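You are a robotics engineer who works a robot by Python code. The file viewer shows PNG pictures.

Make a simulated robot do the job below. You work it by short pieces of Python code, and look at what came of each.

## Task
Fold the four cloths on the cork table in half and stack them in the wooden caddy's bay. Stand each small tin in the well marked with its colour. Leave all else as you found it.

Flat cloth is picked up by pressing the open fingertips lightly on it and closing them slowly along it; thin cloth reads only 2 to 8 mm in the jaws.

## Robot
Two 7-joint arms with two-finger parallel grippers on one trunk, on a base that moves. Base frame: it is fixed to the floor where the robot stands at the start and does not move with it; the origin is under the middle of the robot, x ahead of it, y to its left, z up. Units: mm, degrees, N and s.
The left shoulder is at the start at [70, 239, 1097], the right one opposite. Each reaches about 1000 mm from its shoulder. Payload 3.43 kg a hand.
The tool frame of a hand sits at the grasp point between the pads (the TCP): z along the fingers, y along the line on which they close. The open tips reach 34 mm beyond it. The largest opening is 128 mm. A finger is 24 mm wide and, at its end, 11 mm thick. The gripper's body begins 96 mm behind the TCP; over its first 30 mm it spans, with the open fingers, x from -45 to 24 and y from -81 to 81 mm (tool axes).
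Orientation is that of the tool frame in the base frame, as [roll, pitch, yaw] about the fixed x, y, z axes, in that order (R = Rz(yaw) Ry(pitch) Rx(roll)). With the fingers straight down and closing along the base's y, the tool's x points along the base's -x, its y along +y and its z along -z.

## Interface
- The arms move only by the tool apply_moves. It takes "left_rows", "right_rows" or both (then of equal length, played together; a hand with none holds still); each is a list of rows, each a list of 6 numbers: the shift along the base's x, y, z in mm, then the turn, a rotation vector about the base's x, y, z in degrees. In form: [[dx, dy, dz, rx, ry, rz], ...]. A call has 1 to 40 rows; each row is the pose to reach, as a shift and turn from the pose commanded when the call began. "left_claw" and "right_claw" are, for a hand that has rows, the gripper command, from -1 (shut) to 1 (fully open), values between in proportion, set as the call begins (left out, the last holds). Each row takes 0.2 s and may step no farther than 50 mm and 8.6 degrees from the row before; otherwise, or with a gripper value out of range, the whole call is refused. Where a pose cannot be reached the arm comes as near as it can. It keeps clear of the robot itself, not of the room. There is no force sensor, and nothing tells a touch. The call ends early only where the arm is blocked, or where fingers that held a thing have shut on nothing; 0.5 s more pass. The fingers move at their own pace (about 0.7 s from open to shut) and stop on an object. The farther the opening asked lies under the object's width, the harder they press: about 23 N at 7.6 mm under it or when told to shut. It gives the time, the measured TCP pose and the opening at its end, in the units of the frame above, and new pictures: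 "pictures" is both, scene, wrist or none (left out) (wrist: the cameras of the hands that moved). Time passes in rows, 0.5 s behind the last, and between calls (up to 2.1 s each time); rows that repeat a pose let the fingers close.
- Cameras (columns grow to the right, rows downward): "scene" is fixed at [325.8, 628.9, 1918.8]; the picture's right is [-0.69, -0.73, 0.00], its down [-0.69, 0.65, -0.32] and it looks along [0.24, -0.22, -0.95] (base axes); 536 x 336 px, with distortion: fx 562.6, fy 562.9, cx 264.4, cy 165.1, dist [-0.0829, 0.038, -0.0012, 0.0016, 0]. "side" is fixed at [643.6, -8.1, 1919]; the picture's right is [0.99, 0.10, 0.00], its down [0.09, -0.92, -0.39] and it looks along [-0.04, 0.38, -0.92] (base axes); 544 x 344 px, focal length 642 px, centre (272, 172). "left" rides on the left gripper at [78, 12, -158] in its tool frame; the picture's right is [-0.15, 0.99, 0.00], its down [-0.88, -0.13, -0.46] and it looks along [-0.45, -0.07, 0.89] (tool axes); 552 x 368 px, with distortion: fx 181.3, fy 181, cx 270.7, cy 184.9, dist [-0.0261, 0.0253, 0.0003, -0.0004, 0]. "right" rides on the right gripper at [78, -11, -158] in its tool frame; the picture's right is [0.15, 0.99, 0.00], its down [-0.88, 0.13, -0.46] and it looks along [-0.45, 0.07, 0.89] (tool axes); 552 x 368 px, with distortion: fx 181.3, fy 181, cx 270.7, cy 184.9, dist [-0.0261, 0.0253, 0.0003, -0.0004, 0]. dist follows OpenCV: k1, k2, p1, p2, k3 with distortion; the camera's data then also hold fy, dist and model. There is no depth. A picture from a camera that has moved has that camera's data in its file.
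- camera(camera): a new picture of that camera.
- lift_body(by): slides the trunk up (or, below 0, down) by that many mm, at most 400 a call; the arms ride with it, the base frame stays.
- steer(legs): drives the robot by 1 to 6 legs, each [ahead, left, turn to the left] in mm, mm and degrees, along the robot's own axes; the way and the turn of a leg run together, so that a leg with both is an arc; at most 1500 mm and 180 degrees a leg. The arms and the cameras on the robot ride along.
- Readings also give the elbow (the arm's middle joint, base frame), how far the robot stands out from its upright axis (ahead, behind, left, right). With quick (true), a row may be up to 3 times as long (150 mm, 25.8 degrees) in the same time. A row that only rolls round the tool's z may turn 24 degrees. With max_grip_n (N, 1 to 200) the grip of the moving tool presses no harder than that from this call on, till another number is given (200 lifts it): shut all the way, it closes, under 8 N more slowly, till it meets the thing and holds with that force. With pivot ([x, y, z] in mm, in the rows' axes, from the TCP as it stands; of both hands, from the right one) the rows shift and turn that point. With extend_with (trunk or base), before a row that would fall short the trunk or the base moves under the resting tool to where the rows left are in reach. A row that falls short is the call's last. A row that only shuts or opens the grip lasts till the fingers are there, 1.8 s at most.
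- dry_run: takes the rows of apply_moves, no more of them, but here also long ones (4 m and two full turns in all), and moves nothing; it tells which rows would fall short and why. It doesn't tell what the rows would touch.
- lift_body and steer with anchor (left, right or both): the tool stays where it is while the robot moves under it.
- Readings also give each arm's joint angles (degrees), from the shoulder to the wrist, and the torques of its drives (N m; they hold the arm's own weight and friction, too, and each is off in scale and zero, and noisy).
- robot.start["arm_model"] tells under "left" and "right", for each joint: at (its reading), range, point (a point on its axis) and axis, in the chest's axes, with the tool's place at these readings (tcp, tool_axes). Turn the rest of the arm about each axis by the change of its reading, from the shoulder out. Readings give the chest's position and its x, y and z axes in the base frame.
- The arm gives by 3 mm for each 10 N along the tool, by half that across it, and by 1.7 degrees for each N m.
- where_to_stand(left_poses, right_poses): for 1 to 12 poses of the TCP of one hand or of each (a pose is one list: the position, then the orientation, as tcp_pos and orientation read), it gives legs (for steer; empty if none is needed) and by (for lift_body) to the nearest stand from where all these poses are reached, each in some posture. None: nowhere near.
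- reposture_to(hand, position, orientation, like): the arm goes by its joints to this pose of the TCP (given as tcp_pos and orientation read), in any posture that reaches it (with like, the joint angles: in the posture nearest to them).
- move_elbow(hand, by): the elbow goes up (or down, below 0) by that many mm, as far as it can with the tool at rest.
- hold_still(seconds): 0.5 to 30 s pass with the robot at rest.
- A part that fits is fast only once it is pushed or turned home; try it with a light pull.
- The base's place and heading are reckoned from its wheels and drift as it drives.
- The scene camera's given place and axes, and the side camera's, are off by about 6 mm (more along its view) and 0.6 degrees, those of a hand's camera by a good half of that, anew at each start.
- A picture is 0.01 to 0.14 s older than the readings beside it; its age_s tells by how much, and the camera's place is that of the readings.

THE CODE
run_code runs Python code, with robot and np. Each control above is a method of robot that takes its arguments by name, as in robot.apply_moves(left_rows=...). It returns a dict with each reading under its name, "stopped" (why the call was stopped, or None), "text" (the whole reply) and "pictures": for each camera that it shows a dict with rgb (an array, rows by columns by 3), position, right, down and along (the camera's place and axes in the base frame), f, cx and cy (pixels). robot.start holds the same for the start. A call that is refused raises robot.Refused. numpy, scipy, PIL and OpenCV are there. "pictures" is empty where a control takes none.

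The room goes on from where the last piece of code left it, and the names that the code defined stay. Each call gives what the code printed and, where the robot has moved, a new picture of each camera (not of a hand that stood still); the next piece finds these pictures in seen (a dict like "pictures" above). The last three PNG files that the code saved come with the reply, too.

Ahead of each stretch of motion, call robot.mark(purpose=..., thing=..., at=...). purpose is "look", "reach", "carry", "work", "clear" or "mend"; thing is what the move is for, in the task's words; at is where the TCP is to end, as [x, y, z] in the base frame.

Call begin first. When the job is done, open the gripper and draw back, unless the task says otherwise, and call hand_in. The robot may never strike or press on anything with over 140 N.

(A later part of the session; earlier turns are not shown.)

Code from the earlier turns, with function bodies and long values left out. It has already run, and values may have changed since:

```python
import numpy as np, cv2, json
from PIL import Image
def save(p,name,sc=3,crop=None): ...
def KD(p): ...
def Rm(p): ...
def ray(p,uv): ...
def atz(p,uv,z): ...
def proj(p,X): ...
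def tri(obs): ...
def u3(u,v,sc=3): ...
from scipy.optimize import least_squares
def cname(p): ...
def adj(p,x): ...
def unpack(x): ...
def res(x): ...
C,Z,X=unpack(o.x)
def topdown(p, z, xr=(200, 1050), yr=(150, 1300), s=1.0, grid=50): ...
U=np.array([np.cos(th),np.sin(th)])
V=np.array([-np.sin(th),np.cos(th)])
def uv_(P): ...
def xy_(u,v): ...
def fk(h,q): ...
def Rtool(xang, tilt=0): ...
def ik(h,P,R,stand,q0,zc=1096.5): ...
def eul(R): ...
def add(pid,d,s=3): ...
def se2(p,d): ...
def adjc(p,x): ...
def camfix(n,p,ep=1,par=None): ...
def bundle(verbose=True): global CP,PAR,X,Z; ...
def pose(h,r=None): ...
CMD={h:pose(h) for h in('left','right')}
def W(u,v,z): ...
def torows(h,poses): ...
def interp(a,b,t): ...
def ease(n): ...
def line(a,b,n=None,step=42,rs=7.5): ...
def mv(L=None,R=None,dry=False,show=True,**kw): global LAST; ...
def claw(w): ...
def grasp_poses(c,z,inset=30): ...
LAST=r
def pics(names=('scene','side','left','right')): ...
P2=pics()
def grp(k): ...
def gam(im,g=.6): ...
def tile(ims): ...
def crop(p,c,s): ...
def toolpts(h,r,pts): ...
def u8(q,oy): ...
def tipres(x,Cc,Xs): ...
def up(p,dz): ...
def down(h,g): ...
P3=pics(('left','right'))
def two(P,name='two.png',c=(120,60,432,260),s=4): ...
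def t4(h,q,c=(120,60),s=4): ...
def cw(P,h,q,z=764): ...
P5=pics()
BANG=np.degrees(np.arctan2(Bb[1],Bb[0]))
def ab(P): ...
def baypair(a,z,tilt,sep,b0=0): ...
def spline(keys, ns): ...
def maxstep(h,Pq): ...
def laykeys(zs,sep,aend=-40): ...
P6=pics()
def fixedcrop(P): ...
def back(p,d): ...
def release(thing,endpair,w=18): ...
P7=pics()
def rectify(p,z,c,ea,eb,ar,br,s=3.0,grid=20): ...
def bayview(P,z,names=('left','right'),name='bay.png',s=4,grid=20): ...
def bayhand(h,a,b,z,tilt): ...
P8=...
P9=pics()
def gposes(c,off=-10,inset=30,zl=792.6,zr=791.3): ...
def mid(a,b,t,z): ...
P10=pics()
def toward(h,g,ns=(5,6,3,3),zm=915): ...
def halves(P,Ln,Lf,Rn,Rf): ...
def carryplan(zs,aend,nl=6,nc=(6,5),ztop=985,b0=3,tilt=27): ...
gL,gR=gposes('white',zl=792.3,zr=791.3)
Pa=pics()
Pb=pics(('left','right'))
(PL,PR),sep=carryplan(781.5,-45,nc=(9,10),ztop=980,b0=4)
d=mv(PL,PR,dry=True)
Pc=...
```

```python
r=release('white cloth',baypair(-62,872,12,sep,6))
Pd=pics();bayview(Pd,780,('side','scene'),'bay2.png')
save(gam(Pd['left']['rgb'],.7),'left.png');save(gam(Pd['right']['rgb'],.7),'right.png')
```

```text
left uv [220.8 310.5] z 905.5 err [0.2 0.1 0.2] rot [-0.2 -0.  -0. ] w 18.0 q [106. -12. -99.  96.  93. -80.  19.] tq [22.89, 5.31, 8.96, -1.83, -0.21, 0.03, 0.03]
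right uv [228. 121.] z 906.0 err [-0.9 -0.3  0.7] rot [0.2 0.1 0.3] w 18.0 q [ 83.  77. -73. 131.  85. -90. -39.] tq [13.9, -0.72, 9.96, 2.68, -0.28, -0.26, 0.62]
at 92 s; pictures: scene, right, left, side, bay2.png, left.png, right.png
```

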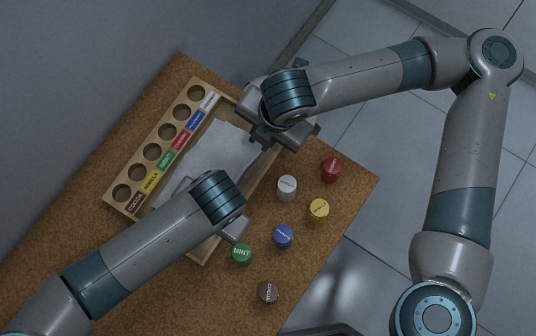

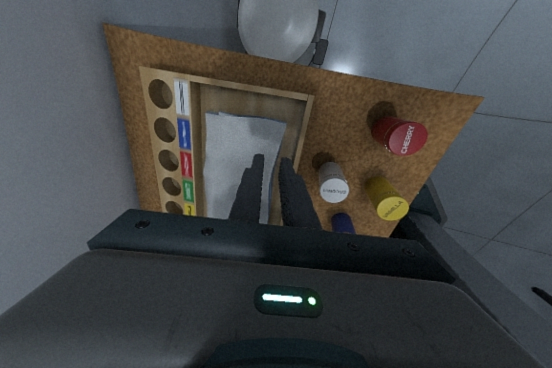

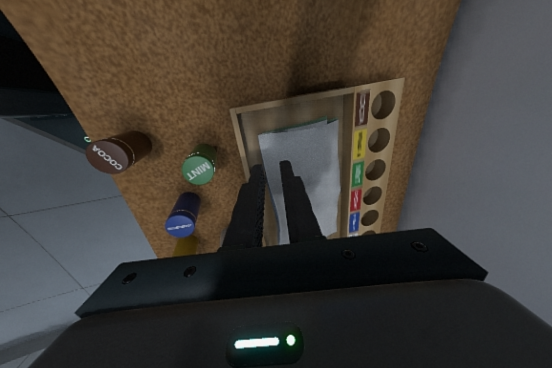

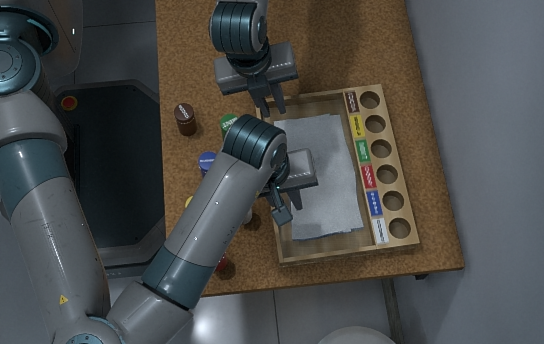

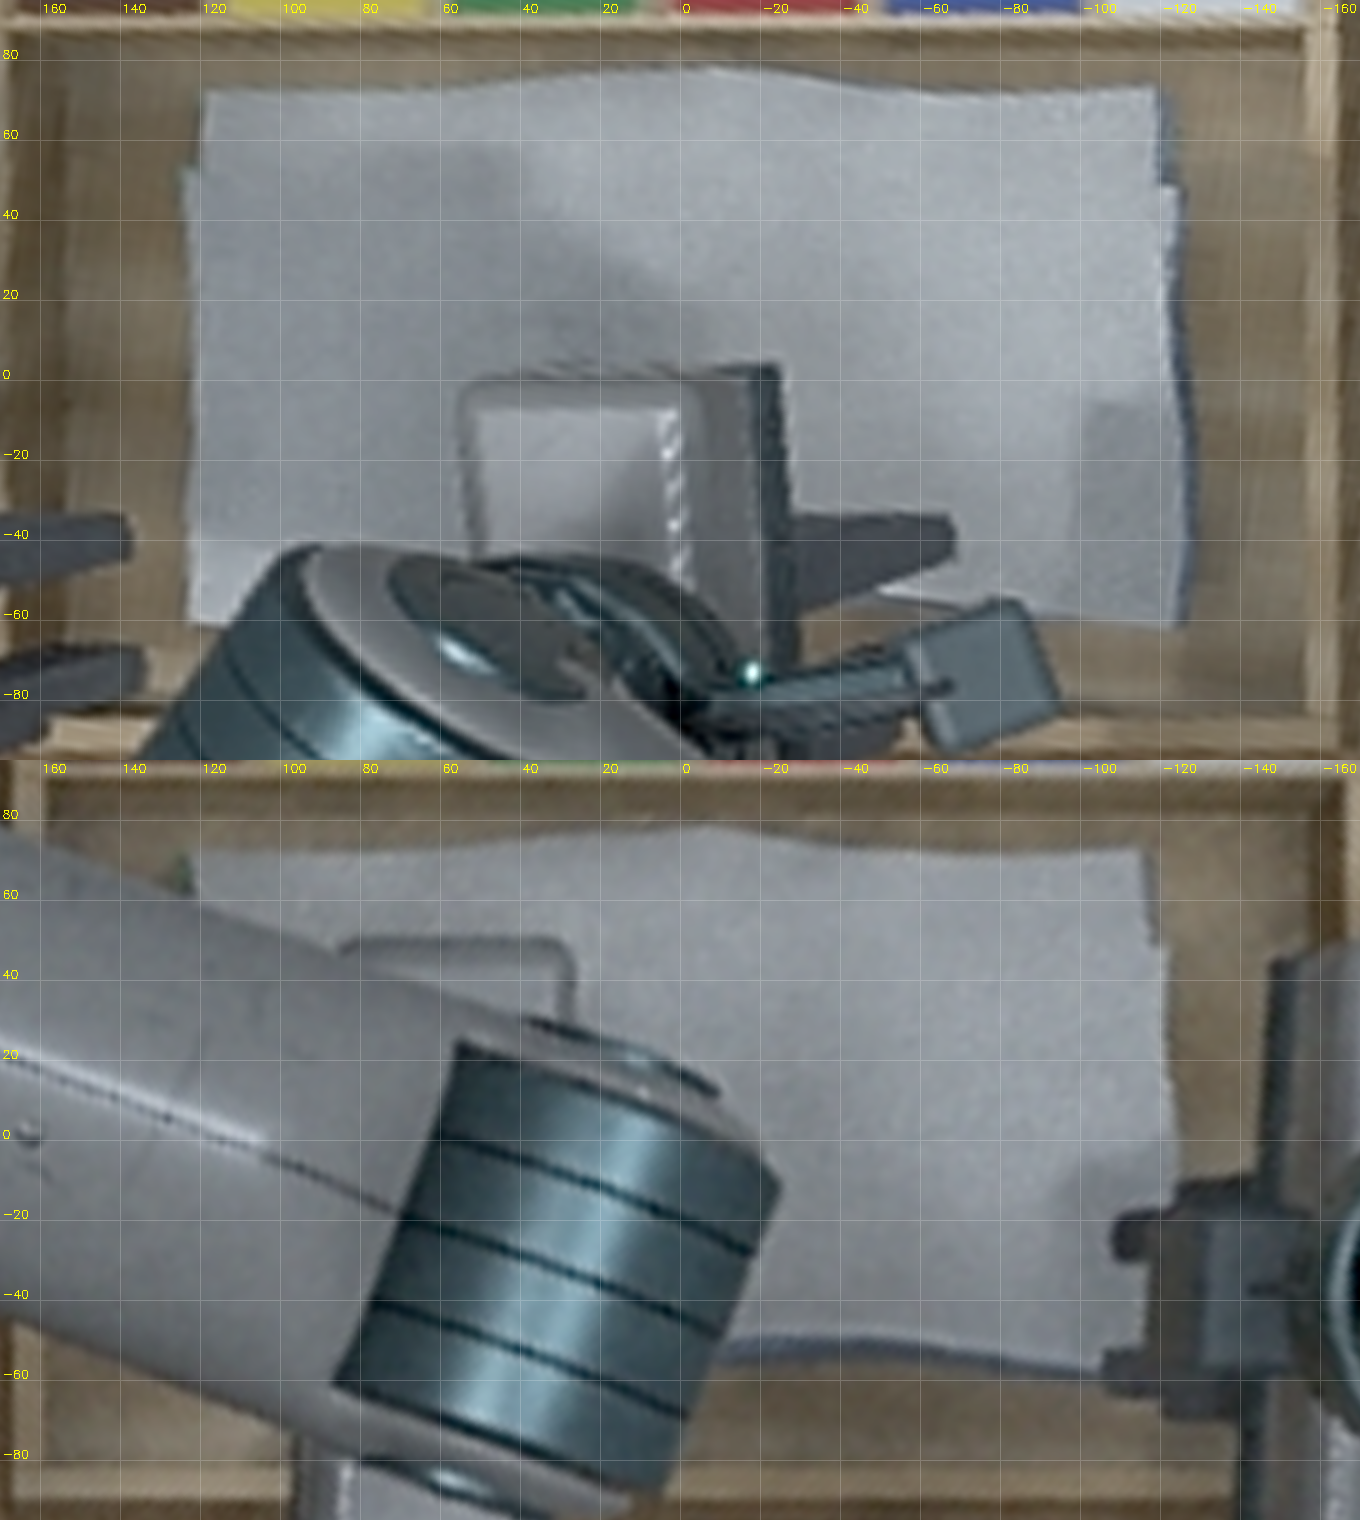

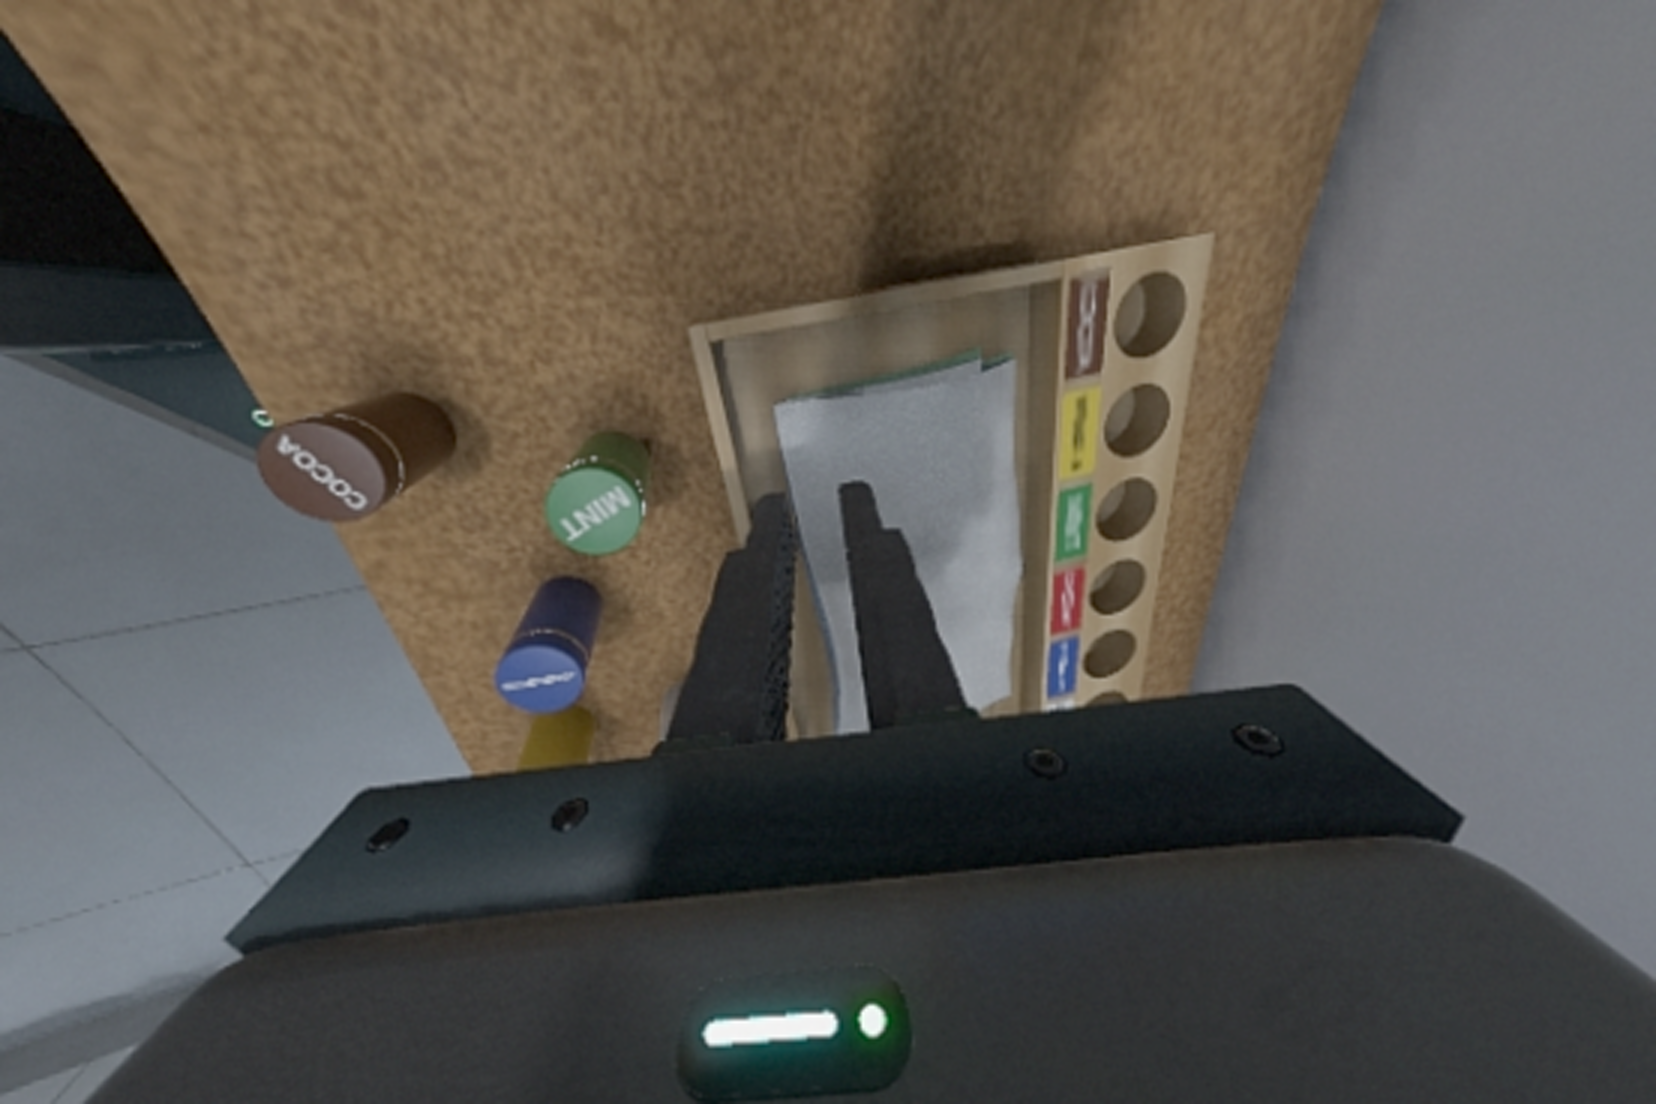

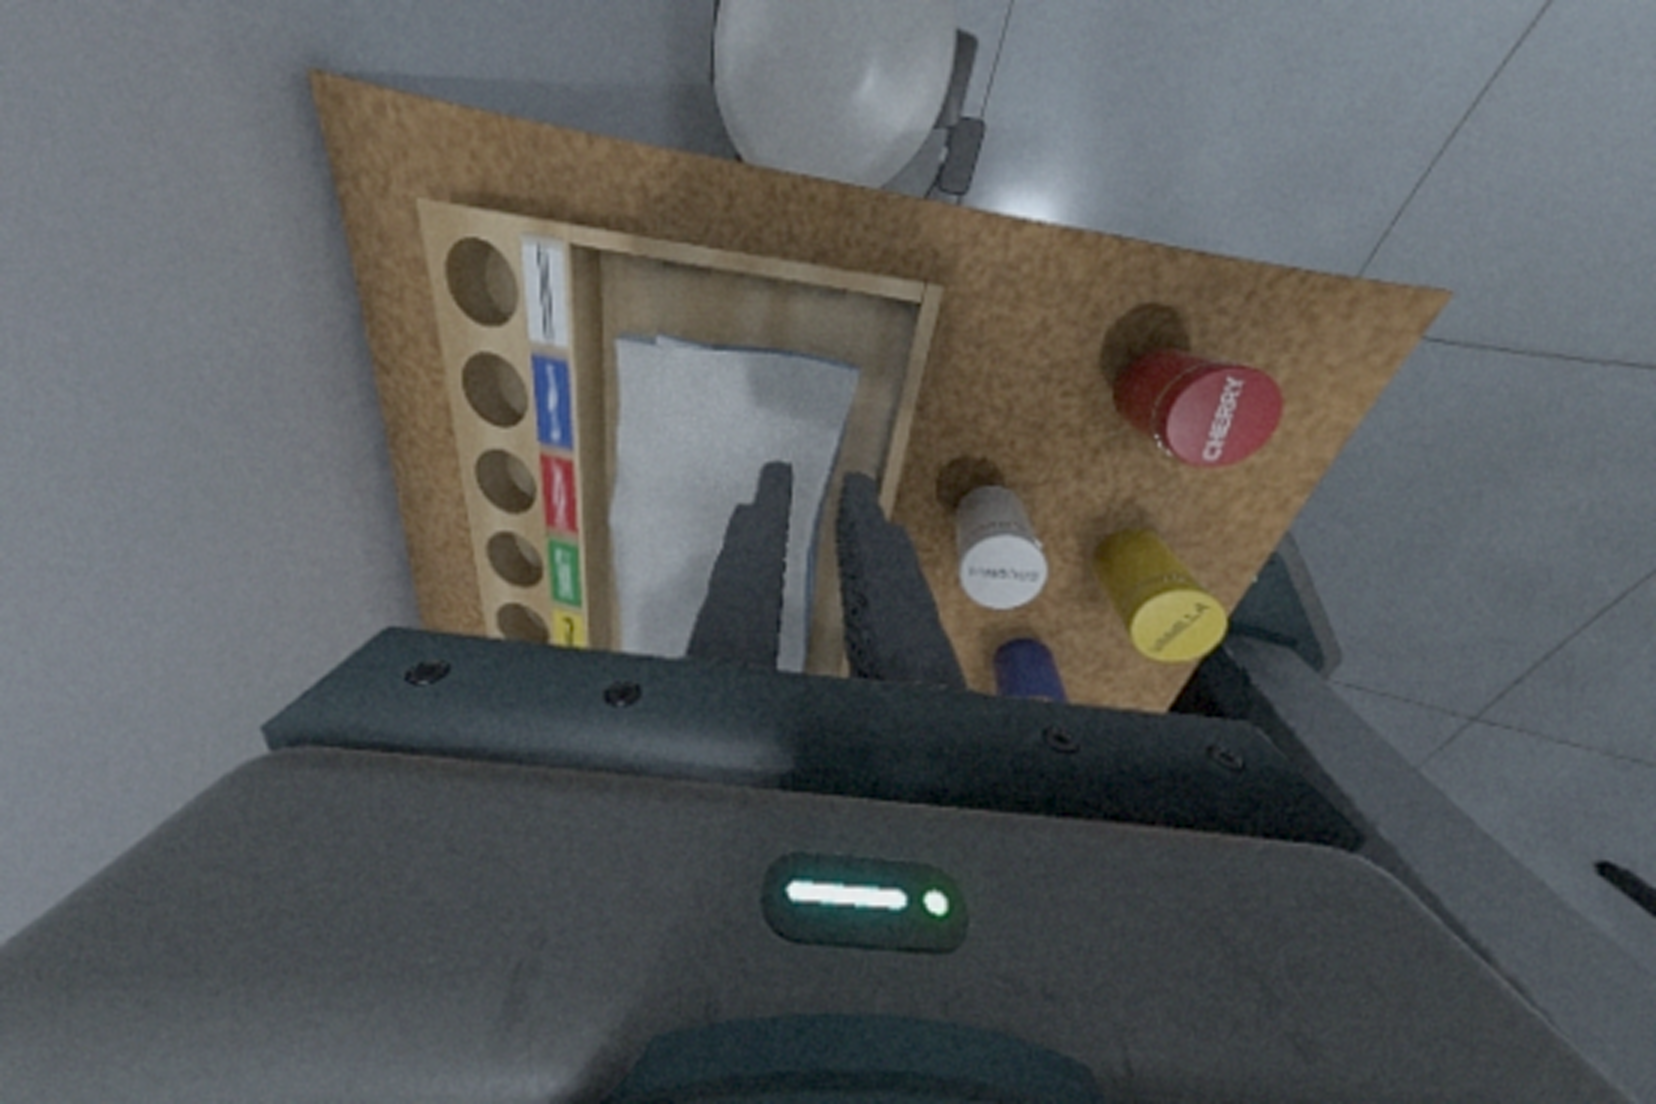

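```python
from scipy.ndimage import map_coordinates, gaussian_filter
def circ(p,c,z,r0,dr=3.5,n=72,angs=None,it=3):
    im=gaussian_filter(p['rgb'].astype(float),(.5,.5,0));c=np.array(c[:2],float);r=r0
    th_=np.linspace(0,2*np.pi,n,endpoint=False) if angs is None else np.radians(angs);n=len(th_)
    for k in range(it):
        rs=np.arange(r-dr,r+dr+.01,.2)
        Pn=np.c_[(c[0]+np.outer(np.cos(th_),rs)).ravel(),(c[1]+np.outer(np.sin(th_),rs)).ravel(),np.full(n*len(rs),z)]
        uv=proj(p,Pn)
        if uv.min()<1 or uv[:,0].max()>im.shape[1]-2 or uv[:,1].max()>im.shape[0]-2: return None
        S=np.stack([map_coordinates(im[...,j],[uv[:,1],uv[:,0]],order=3) for j in range(3)],-1).reshape(n,len(rs),3)
        G=np.linalg.norm(np.gradient(S,axis=1),axis=2);j=G.argmax(1);ok=(j>0)&(j<len(rs)-1)
        if ok.sum()<15: return None
        pts=(c+np.c_[np.cos(th_),np.sin(th_)]*rs[j][:,None])[ok]
        o=least_squares(lambda x:np.linalg.norm(pts-x[:2],axis=1)-x[2],np.r_[c,r],loss='cauchy',f_scale=.35)
        c,r=o.x[:2],o.x[2];dr=max(2,dr*.7)
    return c,r,np.median(np.abs(o.fun)),ok.mean()
cols=['brown','yel','green','red','blue','white']
SETS={'2':P2,'3':P3,'5':P5,'7':P7,'8':P8,'9':P9,'10':P10,'d':Pd}
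WM={}
for c in cols:
    print('well',c,uv_(X['w_'+c]))
    for sn,P in SETS.items():
        for h in('left','right'):
            p=camfix(h,P[h]);q=proj(p,X['w_'+c])[0]
            if not(10<q[0]<540 and 5<q[1]<205) or (X['w_'+c]-p['position'])@p['along']<0: continue
            f=circ(p,X['w_'+c],Z[1],20.5)
            if f and f[2]<.3 and f[3]>.85:
                WM.setdefault((c,h),[]).append(f[0]);print('   ',sn,h,uv_(f[0]),round(f[1],2),round(f[2],2),'cam',uv_(p['position']),p['position'][2].round())
for c in['brown','yellow','green','red','blue','white']:
    print('tin',c,uv_(X[c]))
    for sn,P in {**SETS,'c':Pc,'6':P6}.items():
        for h in('left','right'):
            p=camfix(h,P[h]);q=proj(p,X[c])[0]
            if not(10<q[0]<540 and 5<q[1]<230) or (X[c]-p['position'])@p['along']<0: continue
            f=circ(p,X[c],Z[2],18.5)
            if f and f[2]<.3 and f[3]>.8: print('   ',sn,h,uv_(f[0]),round(f[1],2),round(f[2],2),'cam',uv_(p['position']),p['position'][2].round())
```

```text
well brown [423.  353.2]
    2 right [423.  354.5] 20.26 0.03 cam [414.5 362.2] 1045.0
    3 right [422.7 354.7] 20.45 0.02 cam [418.3 361.6] 955.0
    5 right [423.4 354.4] 20.3 0.18 cam [418.  362.7] 1118.0
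    7 left [424.1 355.3] 20.35 0.18 cam [187.9 380.7] 1052.0
    8 left [423.8 354.4] 20.59 0.03 cam [347.9 381.1] 957.0
    9 left [423.6 354.3] 20.62 0.01 cam [343.2 405.1] 956.0
    10 left [423.3 354.4] 20.4 0.16 cam [333.8 410.1] 1015.0
    d left [424.3 355.3] 20.37 0.03 cam [195.5 387.5] 1055.0
well yel [425.2 299. ]
    5 right [425.6 300.5] 20.3 0.03 cam [418.  362.7] 1118.0
    7 left [426.6 301. ] 20.49 0.18 cam [187.9 380.7] 1052.0
    8 left [426.3 300. ] 20.65 0.04 cam [347.9 381.1] 957.0
    9 left [426.1 299.8] 20.62 0.01 cam [343.2 405.1] 956.0
    10 left [425.8 300.1] 20.47 0.02 cam [333.8 410.1] 1015.0
    d left [426.7 301. ] 20.43 0.1 cam [195.5 387.5] 1055.0
well green [427.7 245.1]
    7 left [429.4 247. ] 20.47 0.1 cam [187.9 380.7] 1052.0
    7 right [428.7 246.9] 20.26 0.2 cam [202.6  39.4] 1060.0
    d left [429.1 247.1] 20.44 0.19 cam [195.5 387.5] 1055.0
    d right [428.2 246.7] 20.3 0.19 cam [210.3  46. ] 1063.0
well red [430.5 191.5]
    7 left [432.1 192.8] 20.31 0.16 cam [187.9 380.7] 1052.0
    7 right [430.9 193. ] 20.25 0.17 cam [202.6  39.4] 1060.0
    10 right [430.3 192.9] 20.2 0.16 cam [355.8  41.4] 1023.0
    d left [431.7 192.6] 20.3 0.18 cam [195.5 387.5] 1055.0
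    d right [430.5 193. ] 20.28 0.18 cam [210.3  46. ] 1063.0
well blue [433.1 137.1]
    7 right [433.2 139.2] 20.32 0.15 cam [202.6  39.4] 1060.0
    8 right [432.6 139.1] 20.42 0.19 cam [366.1  36.5] 963.0
    9 right [432.5 139.1] 20.41 0.16 cam [366.4  36.4] 963.0
    10 right [432.6 139. ] 20.23 0.19 cam [355.8  41.4] 1023.0
    d right [433.  138.9] 20.3 0.17 cam [210.3  46. ] 1063.0
well white [435.4  83.1]
    7 right [435.7  85.2] 20.21 0.19 cam [202.6  39.4] 1060.0
    8 right [434.9  85. ] 20.43 0.02 cam [366.1  36.5] 963.0
    9 right [434.9  85. ] 20.39 0.01 cam [366.4  36.4] 963.0
    10 right [435.  85.] 20.29 0.04 cam [355.8  41.4] 1023.0
    d right [435.5  85.1] 20.38 0.01 cam [210.3  46. ] 1063.0
tin brown [ 55.9 344.4]
    5 right [ 57.  345.4] 18.73 0.19 cam [418.  362.7] 1118.0
    7 left [ 55.7 345.1] 18.62 0.2 cam [187.9 380.7] 1052.0
    d left [ 55.9 345.3] 18.56 0.15 cam [195.5 387.5] 1055.0
tin yellow [ 69.1 153.3]
    7 right [ 68.6 154.1] 18.8 0.1 cam [202.6  39.4] 1060.0
    d right [ 68.8 153.8] 18.7 0.16 cam [210.3  46. ] 1063.0
tin green [142.5 312.4]
    5 right [143.  313.5] 18.69 0.19 cam [418.  362.7] 1118.0
    7 left [142.4 313.7] 18.28 0.18 cam [187.9 380.7] 1052.0
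    10 left [141.3 313. ] 18.79 0.13 cam [333.8 410.1] 1015.0
    d left [142.5 313.8] 18.36 0.24 cam [195.5 387.5] 1055.0
    c left [142.7 312.9] 18.78 0.18 cam [166.8 382.9] 963.0
tin red [95.7 64.5]
    7 right [95.3 65.7] 18.51 0.21 cam [202.6  39.4] 1060.0
    d right [95.4 65.6] 18.49 0.17 cam [210.3  46. ] 1063.0
tin blue [ 97.2 236.9]
    7 left [ 96.5 238.4] 18.67 0.16 cam [187.9 380.7] 1052.0
    d left [ 96.8 238.5] 18.61 0.19 cam [195.5 387.5] 1055.0
tin white [149.  149.1]
    7 right [149.  150.7] 18.7 0.03 cam [202.6  39.4] 1060.0
    10 right [148.8 150.3] 18.85 0.03 cam [355.8  41.4] 1023.0
    d right [148.9 150.4] 18.69 0.02 cam [210.3  46. ] 1063.0
at 92 s; pictures: none, as the robot has not moved
```

```python
WELL={'brown':(423.6,354.3),'yellow':(425.5,300.5),'green':(427.9,246.7),'red':(430.3,192.9),'blue':(432.6,139.0),'white':(435.0,85.0)}
TIN={'brown':(56.0,345.2),'yellow':(68.8,154.0),'green':(142.8,313.4),'red':(95.4,65.6),'blue':(97.0,238.4),'white':(148.9,150.4)}
p=camfix('right',P8['right']);p3=camfix('right',P3['right']);p9=camfix('left',P9['left'])
ims=[]
for pp,c in((p3,'brown'),(p9,'brown'),(p,'white')):
    im=rectify(pp,770,xy_(*WELL[c]),U,V,(-30,30),(-30,30),8,0).copy();im=gam(im,.7).copy()
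    for a in np.linspace(0,2*np.pi,36,endpoint=False): cv2.circle(im,(int(240+164*np.cos(a)),int(240+164*np.sin(a))),1,(255,0,0),-1)
    ims.append(im)
Image.fromarray(np.concatenate(ims,1)).save('w.png')
ST=(*uv_(LAST['chest position']),12.2)
def vpose(h,uv,z): return (W(*uv,z),Rtool(BANG if h=='left' else BANG-180))
for dz in(0,160,220):
    print('trunk',dz)
    for c in TIN:
        h='left' if c=='brown' else 'right';o_=[]
        for uv,z in((TIN[c],831),(TIN[c],920),(WELL[c],920),(WELL[c],839)):
            q,e,m=ik(h,*vpose(h,uv,z),ST,np.array([85,40,-85,110,85,-85,-20.]),1095.5+dz);o_.append((int(q[3]),round(float(e),1),int(m)))
        print('  ',c,h,o_)
```

```text
trunk 0
   brown left [(115, 0.0, 10), (114, 0.0, 11), (49, 0.0, 10), (49, 0.0, 11)]
   yellow right [(143, 29.1, 0), (143, 25.3, 0), (86, 0.0, 29), (87, 0.0, 32)]
   green right [(141, 0.0, 2), (141, 0.0, 2), (85, 0.0, 28), (86, 0.0, 32)]
   red right [(138, 0.0, 5), (137, 0.0, 6), (84, 0.0, 27), (84, 0.0, 31)]
   blue right [(143, 26.6, 0), (143, 22.8, 0), (81, 0.0, 26), (81, 0.0, 30)]
   white right [(137, 0.0, 6), (136, 0.0, 7), (76, 0.0, 25), (77, 0.0, 30)]
trunk 160
   brown left [(108, 0.0, 12), (113, 0.0, 10), (46, 0.0, 10), (38, 0.0, 7)]
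   yellow right [(140, 0.0, 3), (143, 16.7, 0), (85, 0.0, 35), (80, 0.0, 38)]
   green right [(133, 0.0, 10), (139, 0.0, 4), (84, 0.0, 35), (79, 0.0, 38)]
   red right [(130, 0.0, 13), (136, 0.0, 7), (82, 0.0, 35), (78, 0.0, 38)]
   blue right [(140, 0.0, 3), (143, 14.3, 0), (79, 0.0, 34), (74, 0.0, 38)]
   white right [(129, 0.0, 14), (135, 0.0, 8), (75, 0.0, 34), (70, 0.0, 39)]
trunk 220
   brown left [(103, 0.0, 14), (110, 0.0, 12), (41, 0.0, 8), (25, 0.1, 2)]
   yellow right [(133, 0.0, 10), (143, 0.0, 0), (81, 0.0, 37), (75, 0.0, 40)]
   green right [(127, 0.0, 16), (135, 0.0, 8), (81, 0.0, 37), (74, 0.0, 40)]
   red right [(124, 0.0, 19), (132, 0.0, 11), (79, 0.0, 37), (72, 0.0, 41)]
   blue right [(133, 0.0, 10), (142, 0.0, 1), (76, 0.0, 37), (69, 0.0, 41)]
   white right [(123, 0.0, 20), (131, 0.0, 12), (72, 0.0, 38), (64, 0.0, 42)]
at 92 s; pictures: w.png
```

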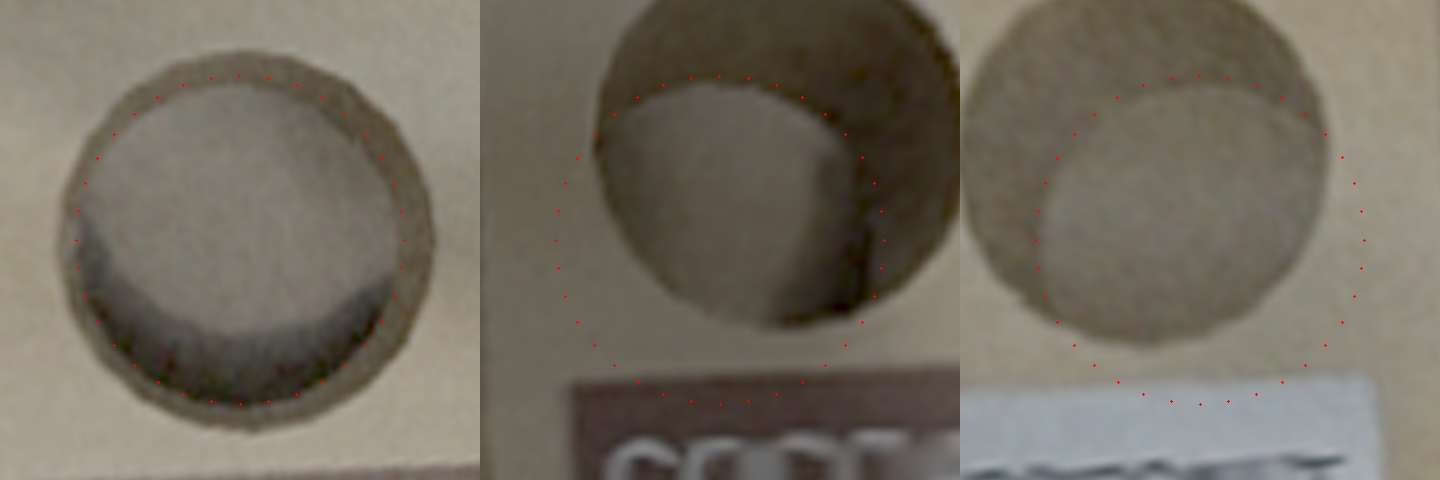

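```python
BIAS={'left':np.array([.2,.1,.1]),'right':np.array([-.9,.1,.7])}
def tp(h,uv,z,d=(0,0)):
    p,R_=vpose(h,uv,z);return (p+np.r_[d,0]-BIAS[h],R_)
def reach_tin(h,c,ns=(3,3,4),zm=912):
    g=tp(h,TIN[c],831);cu=CMD[h]
    return spline([cu,mid(cu,g,.55,zm),up(g,58),g],ns)
PL=reach_tin('left','brown');PR=reach_tin('right','white');print(maxstep('left',PL),maxstep('right',PR))
for p,R_ in PL: print(uv_(p),round(p[2]-34),end='; ')
d=mv(PL,PR,dry=True)
if 'every row' in d['text']:
    robot.mark(purpose='reach',thing='brown and white tins',at=[float(a) for a in PL[-1][0]])
    r=mv(PL,PR,left_claw=claw(58),right_claw=claw(58))
    Pt=pics();two(Pt,c=(170,100,380,240),s=5.5)
```

```text
(np.float64(35.5), np.float64(2.5)) (np.float64(17.9), np.float64(2.5))
[197.3 315.4] 874; [162.6 322.7] 877; [130.  329.5] 878; [ 98.6 336.1] 874; [ 69.  342.4] 865; [ 55.8 345.1] 855; [ 55.8 345.1] 841; [ 55.8 345.1] 824; [ 55.8 345.1] 807; [ 55.8 345.1] 797; every row is in reach
left uv [ 56.  345.1] z 831.2 err [ 0.2 -0.   0.3] rot [ 0.1  0.1 -0. ] w 58.0 q [ 100.  -14. -102.  115.   93.  -73.   40.] tq [19.96, 2.48, 8.59, -0.14, -0.16, 0.22, 0.07]
right uv [149.4 149.8] z 831.6 err [-0.3 -0.4  1.3] rot [0.1 0.2 0.2] w 58.0 q [ 76.  76. -80. 138.  86. -90. -31.] tq [11.96, 1.84, 8.92, 4.33, -0.09, -0.28, 0.48]
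at 94 s; pictures: scene, right, left, side, two.png
```

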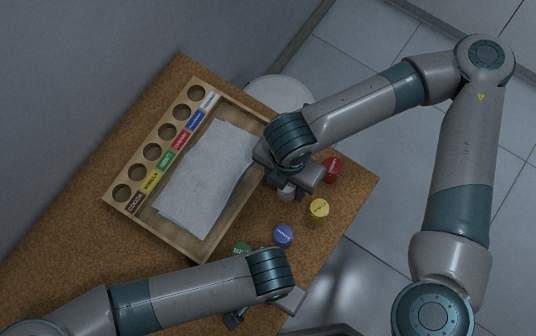

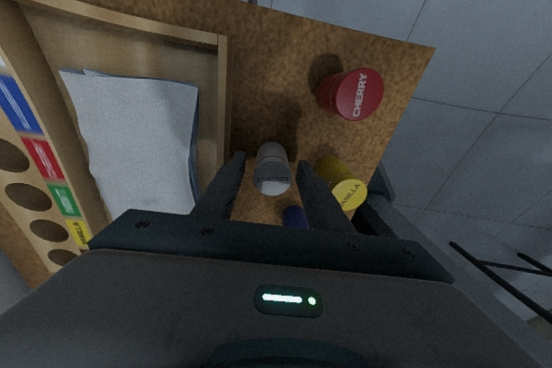

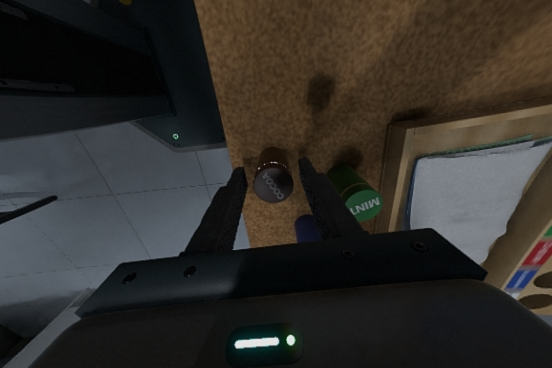

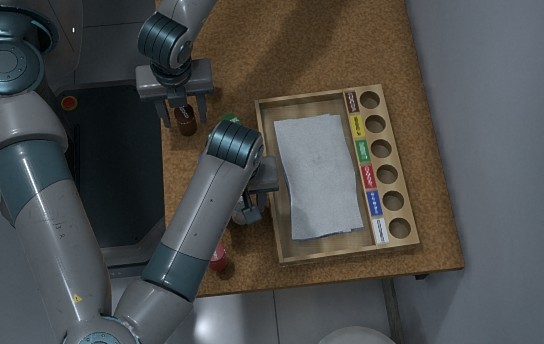

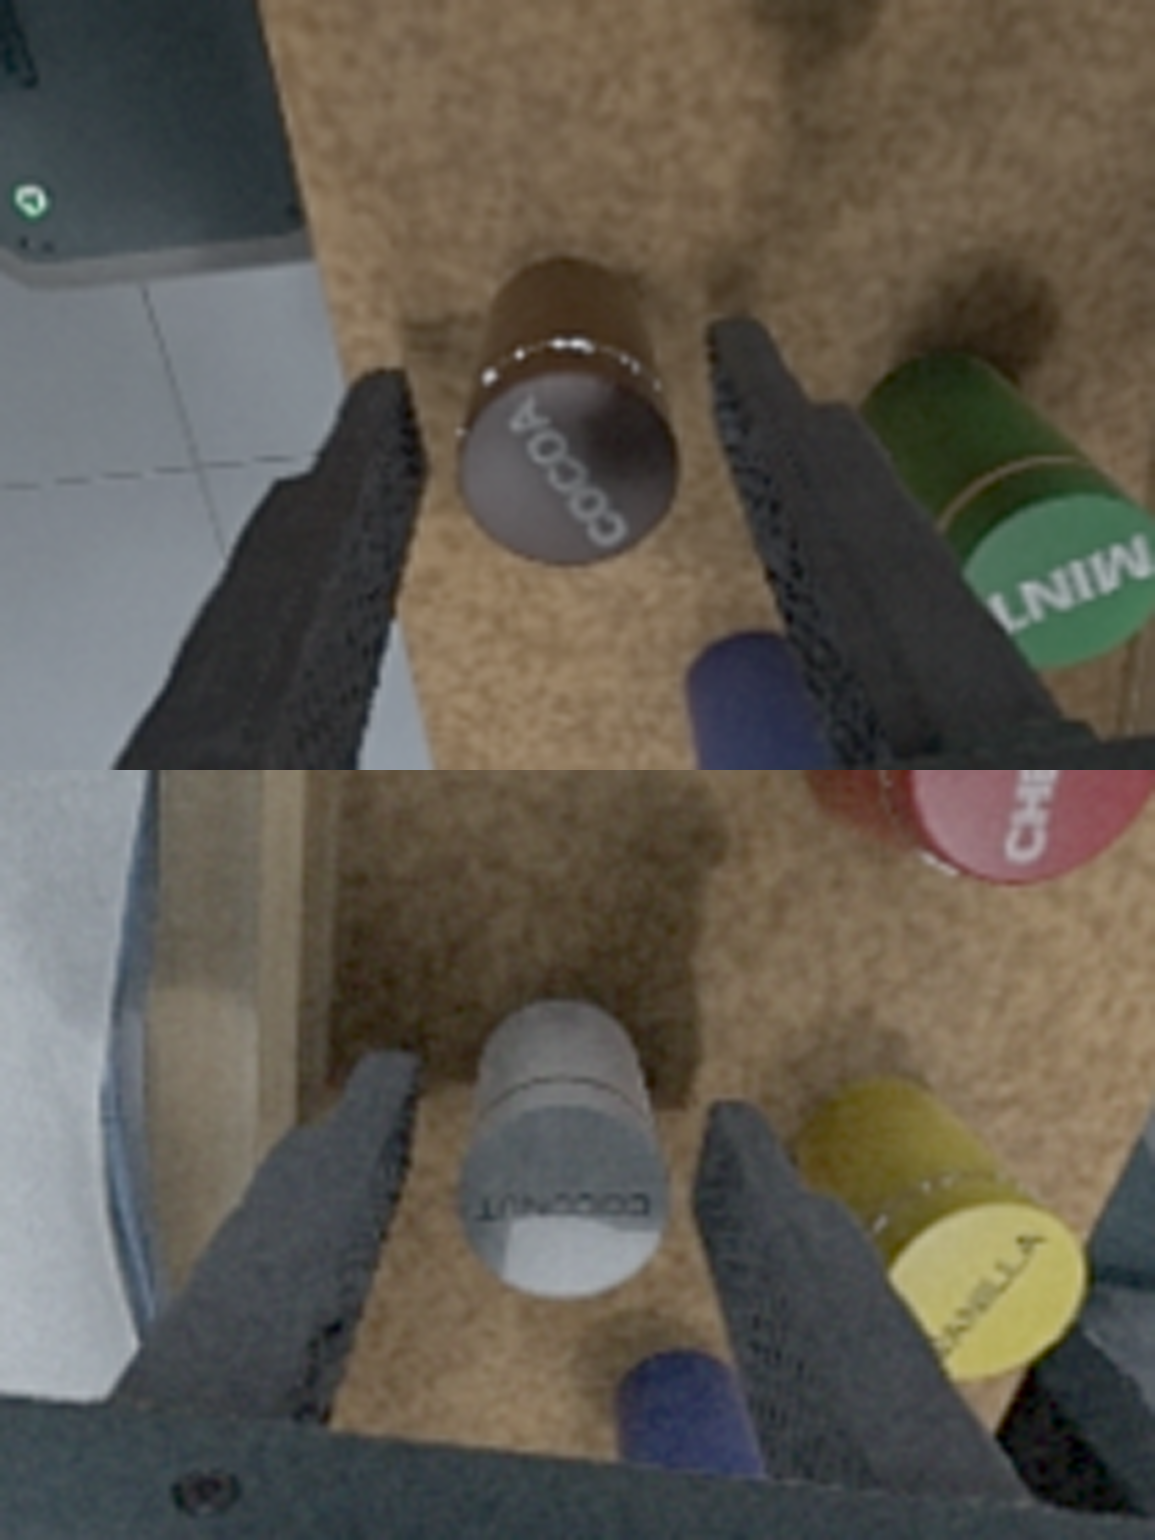

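```python
def inhand(h,p,ztop):
    P_,R_=pose(h);f=circ(camfix(h,p),P_,ztop,18.6,dr=3)
    if f is None: print('no fit');return None
    d=f[0]-P_[:2];print(h,'lid off (u,v)',np.array([d@U,d@V]).round(2),'r',round(f[1],2),'res',round(f[2],2),'ok',round(f[3],2));return d
for h in('left','right'): inhand(h,Pt[h],Z[2])
robot.mark(purpose='reach',thing='brown and white tins',at=[float(a) for a in CMD['left'][0]])
r=mv([CMD['left']]*2,[CMD['right']]*2,left_claw=-1,right_claw=-1,max_grip_n=15)
GZ={h:pose(h)[0][2] for h in('left','right')}
def carry_tin(h,c,ns=(4,5,5,3)):
    cu=CMD[h];g=tp(h,WELL[c],GZ[h]+42)
    return spline([cu,mid(cu,g,.01,908),mid(cu,g,.5,932),mid(cu,g,.995,913),g],ns)
PL=carry_tin('left','brown');PR=carry_tin('right','white');print(maxstep('left',PL),maxstep('right',PR))
d=mv(PL,PR,dry=True)
if 'every row' in d['text'] and 32<r['left_width']<40 and 32<r['right_width']<40:
    robot.mark(purpose='carry',thing='brown and white tins',at=[float(a) for a in PL[-1][0]])
    r=mv(PL,PR)
    Pt=pics();two(Pt,c=(170,80,380,220),s=5.5)
    for h in('left','right'): inhand(h,Pt[h],Z[2]+pose(h)[0][2]-GZ[h])
```

```text
left lid off (u,v) [0.4 0. ] r 18.67 res 0.22 ok 0.94
right lid off (u,v) [-0.7  0.5] r 18.67 res 0.16 ok 0.96
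left uv [ 56.3 345.3] z 831.5 err [0.4 0.3 0.6] rot [-0.1  0.1 -0. ] w 36.7 q [ 100.  -14. -102.  115.   93.  -73.   40.] tq [19.85, 3.18, 7.97, -0.38, -0.15, 0.05, -0.01]
right uv [148.8 150. ] z 831.2 err [-0.9 -0.4  0.9] rot [-0.   0.1  0.2] w 36.7 q [ 76.  76. -80. 138.  85. -90. -31.] tq [13.23, 1.2, 8.65, 3.94, -0.11, -0.37, 0.49]
(np.float64(47.8), np.float64(0.0)) (np.float64(38.2), np.float64(0.0))
every row is in reach
left uv [423.7 354.2] z 873.4 err [ 0.3 -0.   0. ] rot [-0.1  0.2 -0. ] w 36.7 q [ 95. -12. -98.  51. 100. -86. -26.] tq [29.56, 1.69, 7.13, -0.98, -0.05, 0.18, 0.02]
right uv [435.6  84.8] z 873.5 err [-0.3  0.   1. ] rot [ 0.  -0.   0.2] w 36.7 q [ 85.  51. -79.  78.  85. -96. -66.] tq [24.57, -0.84, 11.27, 4.14, -0.09, -0.34, 0.51]
left lid off (u,v) [-0.5 -0.4] r 18.48 res 0.2 ok 0.78
right lid off (u,v) [-0.1  0.7] r 18.64 res 0.19 ok 0.94
at 100 s; pictures: scene, right, left, side, two.png
```

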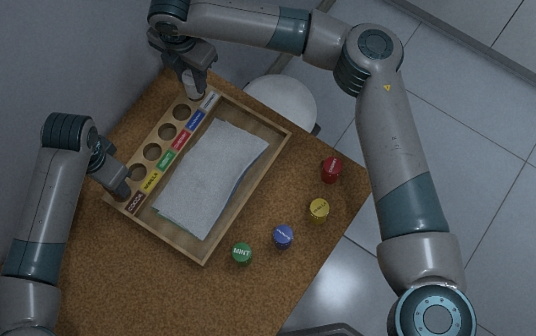

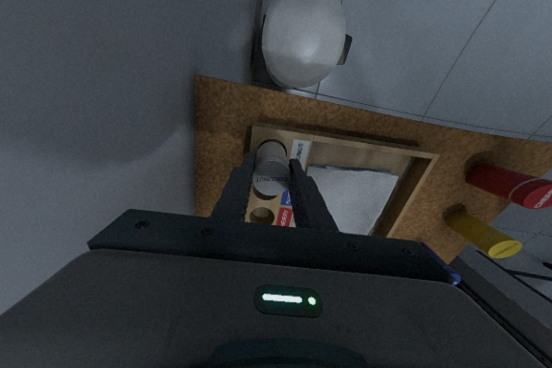

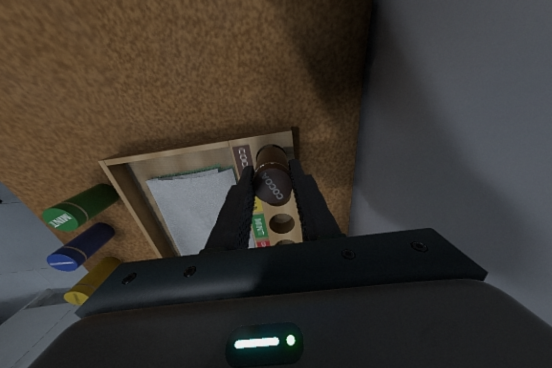

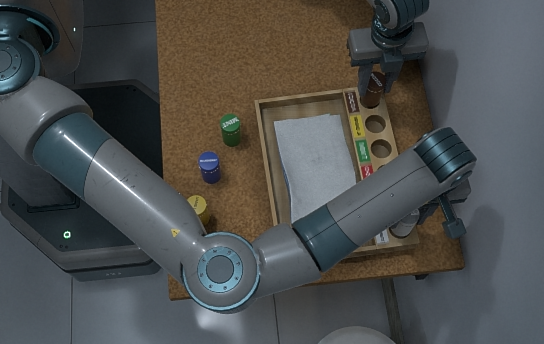

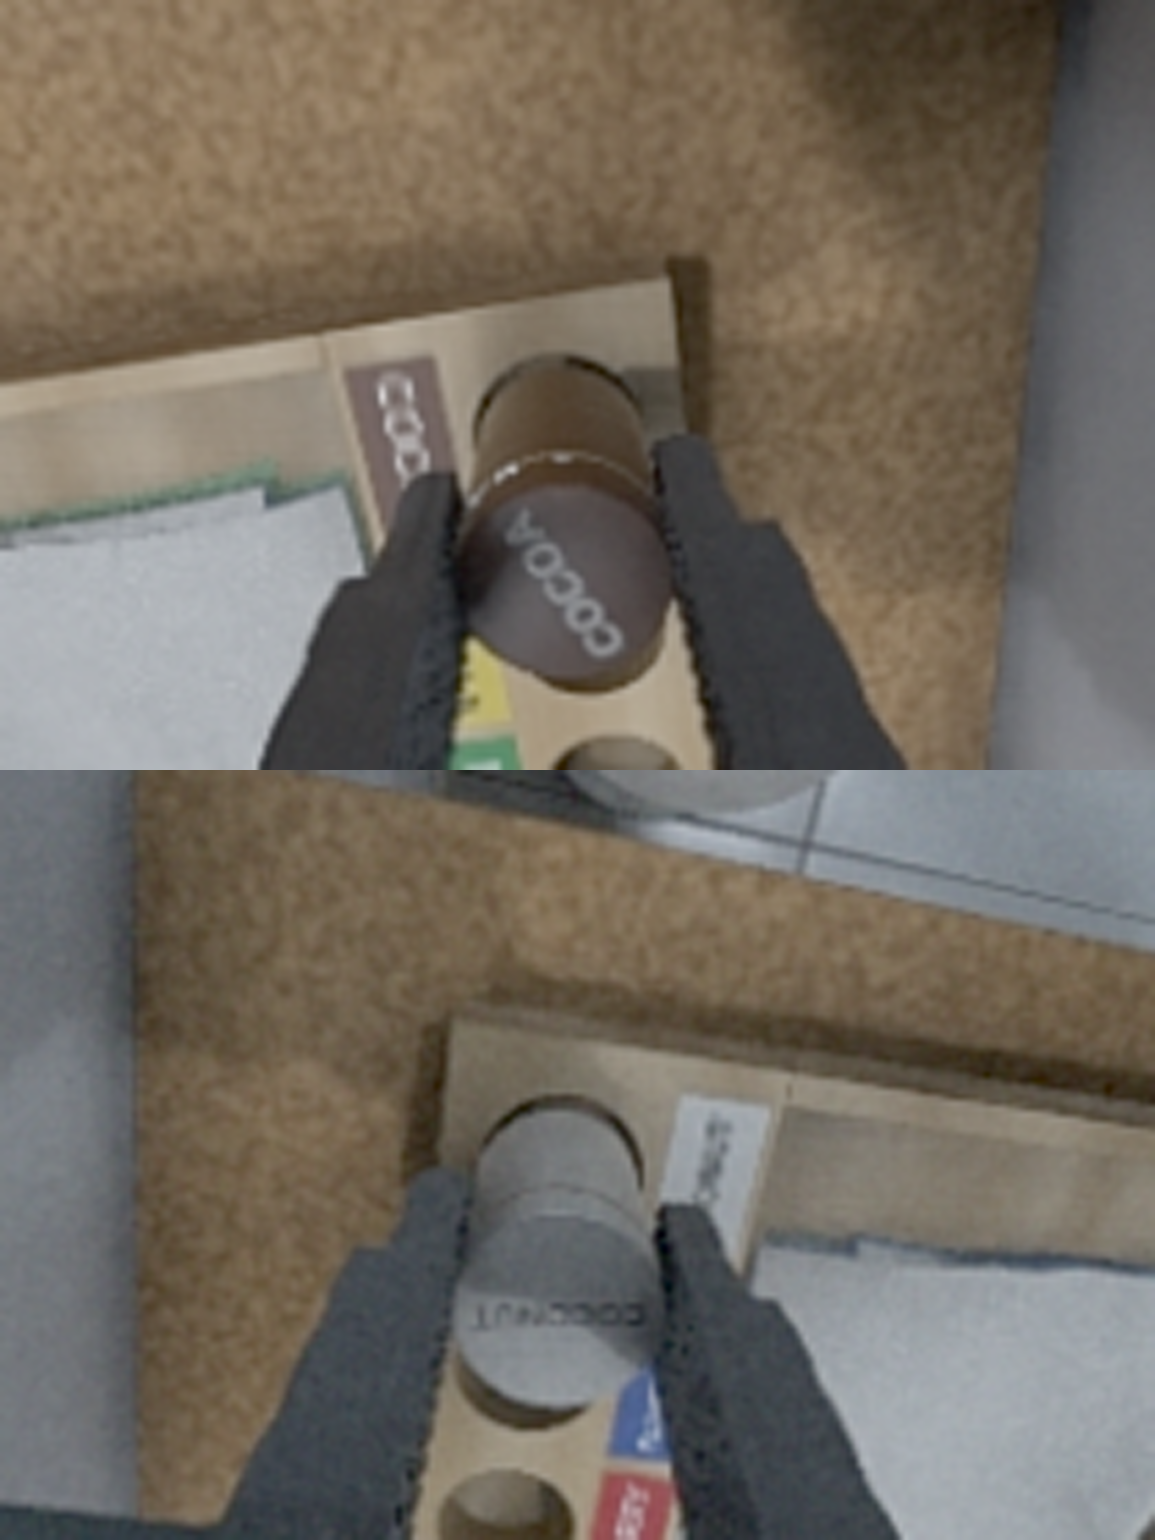

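```python
def chk(h,p,c):
    f=circ(camfix(h,p),xy_(*WELL[c]),Z[1],20.5,dr=3)
    if f: print('well',c,'seen-map',(uv_(f[0])-WELL[c]).round(2),round(f[1],2),round(f[2],2))
    return None if f is None else np.linalg.norm(uv_(f[0])-WELL[c])
e=[chk('left',Pt['left'],'green'),chk('right',Pt['right'],'red')]
if max(e)<1.5:
    gl=tp('left',WELL['brown'],GZ['left']+7);gr=tp('right',WELL['white'],GZ['right']+6.7,-.4*U-.4*V)
    robot.mark(purpose='carry',thing='brown and white tins',at=[float(a) for a in gl[0]])
    r=mv(line(CMD['left'],gl,n=5),line(CMD['right'],gr,n=5))
    Pt=pics();two(Pt,c=(170,80,380,220),s=5.5)
    for h in('left','right'): inhand(h,Pt[h],Z[2]+pose(h)[0][2]-GZ[h])
```

```text
well green seen-map [-0.5 -1.7] 20.44 0.19
well red seen-map [-0.4 -0.6] 20.19 0.2
at 100 s; pictures: none, as the robot has not moved
```

```python
def overlay(h,p,c,zb,s=12):
    pc=camfix(h,p);cc=proj(pc,W(*WELL[c],Z[1]))[0];x0,y0=int(cc[0]-28),int(cc[1]-24)
    im=crop(p,(x0,y0,x0+56,y0+48),s).copy();a=np.linspace(0,2*np.pi,48,endpoint=False);P_=pose(h)[0]
    for ctr,z,r_,col in((xy_(*WELL[c]),Z[1],20.45,(255,0,0)),(P_[:2],zb,18.2,(0,255,255))):
        for q in proj(pc,np.c_[ctr[0]+r_*np.cos(a),ctr[1]+r_*np.sin(a),np.full(48,z)]): cv2.circle(im,tuple(int(round(t)) for t in(q-[x0,y0]+.5)*s-.5),1,col,-1)
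    return im
Image.fromarray(np.concatenate([overlay('left',Pt['left'],'brown',762+42),overlay('right',Pt['right'],'white',762+42.3)],1)).save('o.png')
```

```text
at 100 s; pictures: o.png
```

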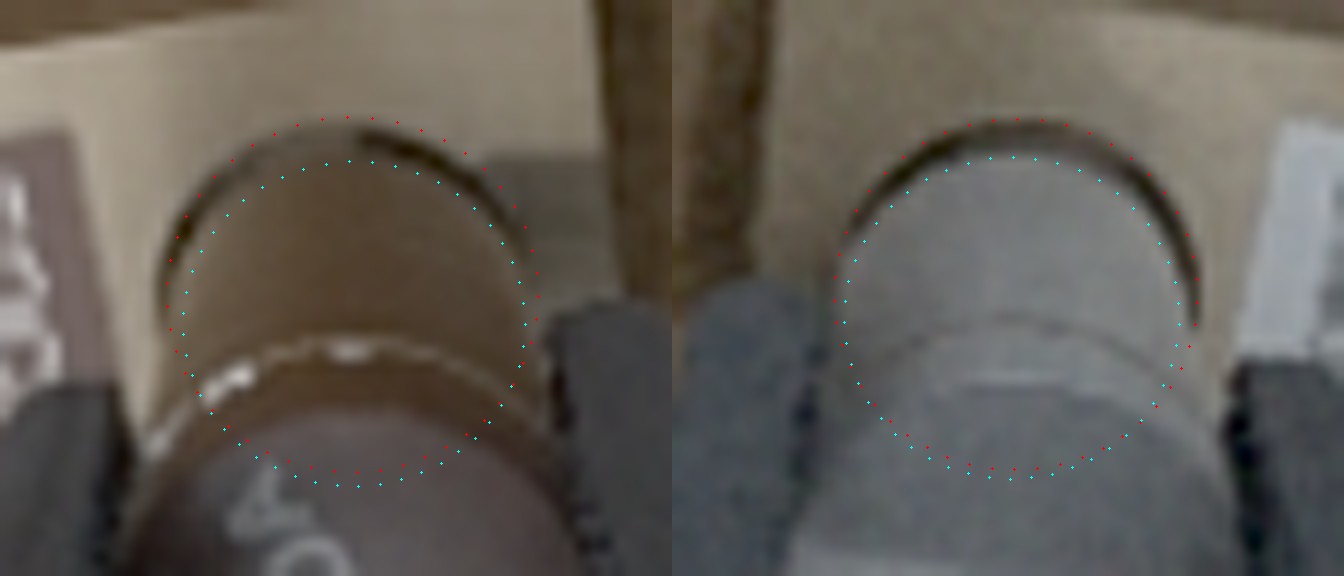

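```python
gl=tp('left',WELL['brown'],GZ['left']+7,-.4*U-.6*V);gr=tp('right',WELL['white'],GZ['right']+6.7,-.4*U-.4*V)
robot.mark(purpose='carry',thing='brown and white tins',at=[float(a) for a in gl[0]])
r=mv(line(CMD['left'],gl,n=5),line(CMD['right'],gr,n=5))
Pt=pics();two(Pt,c=(170,80,380,220),s=5.5)
for h in('left','right'): inhand(h,Pt[h],Z[2]+pose(h)[0][2]-GZ[h])
```

```text
left uv [424.  353.2] z 840.3 err [ 1.1 -0.3  1.9] rot [-0.1  0.2 -0. ] w 36.7 q [ 92. -12. -99.  50.  98. -84. -26.] tq [27.92, -0.17, 6.29, 0.03, -0.07, 0.25, 0.07]
right uv [435.   84.5] z 839.3 err [-0.5  0.1  2.1] rot [ 0.  -0.   0.2] w 36.7 q [ 82.  51. -79.  78.  84. -93. -66.] tq [23.33, 0.29, 9.93, 4.13, -0.02, -0.19, 0.49]
left lid off (u,v) [-0.5 -0.5] r 18.48 res 0.22 ok 0.9
right lid off (u,v) [0.  0.5] r 18.63 res 0.18 ok 0.93
at 101 s; pictures: scene, right, left, side, two.png
```

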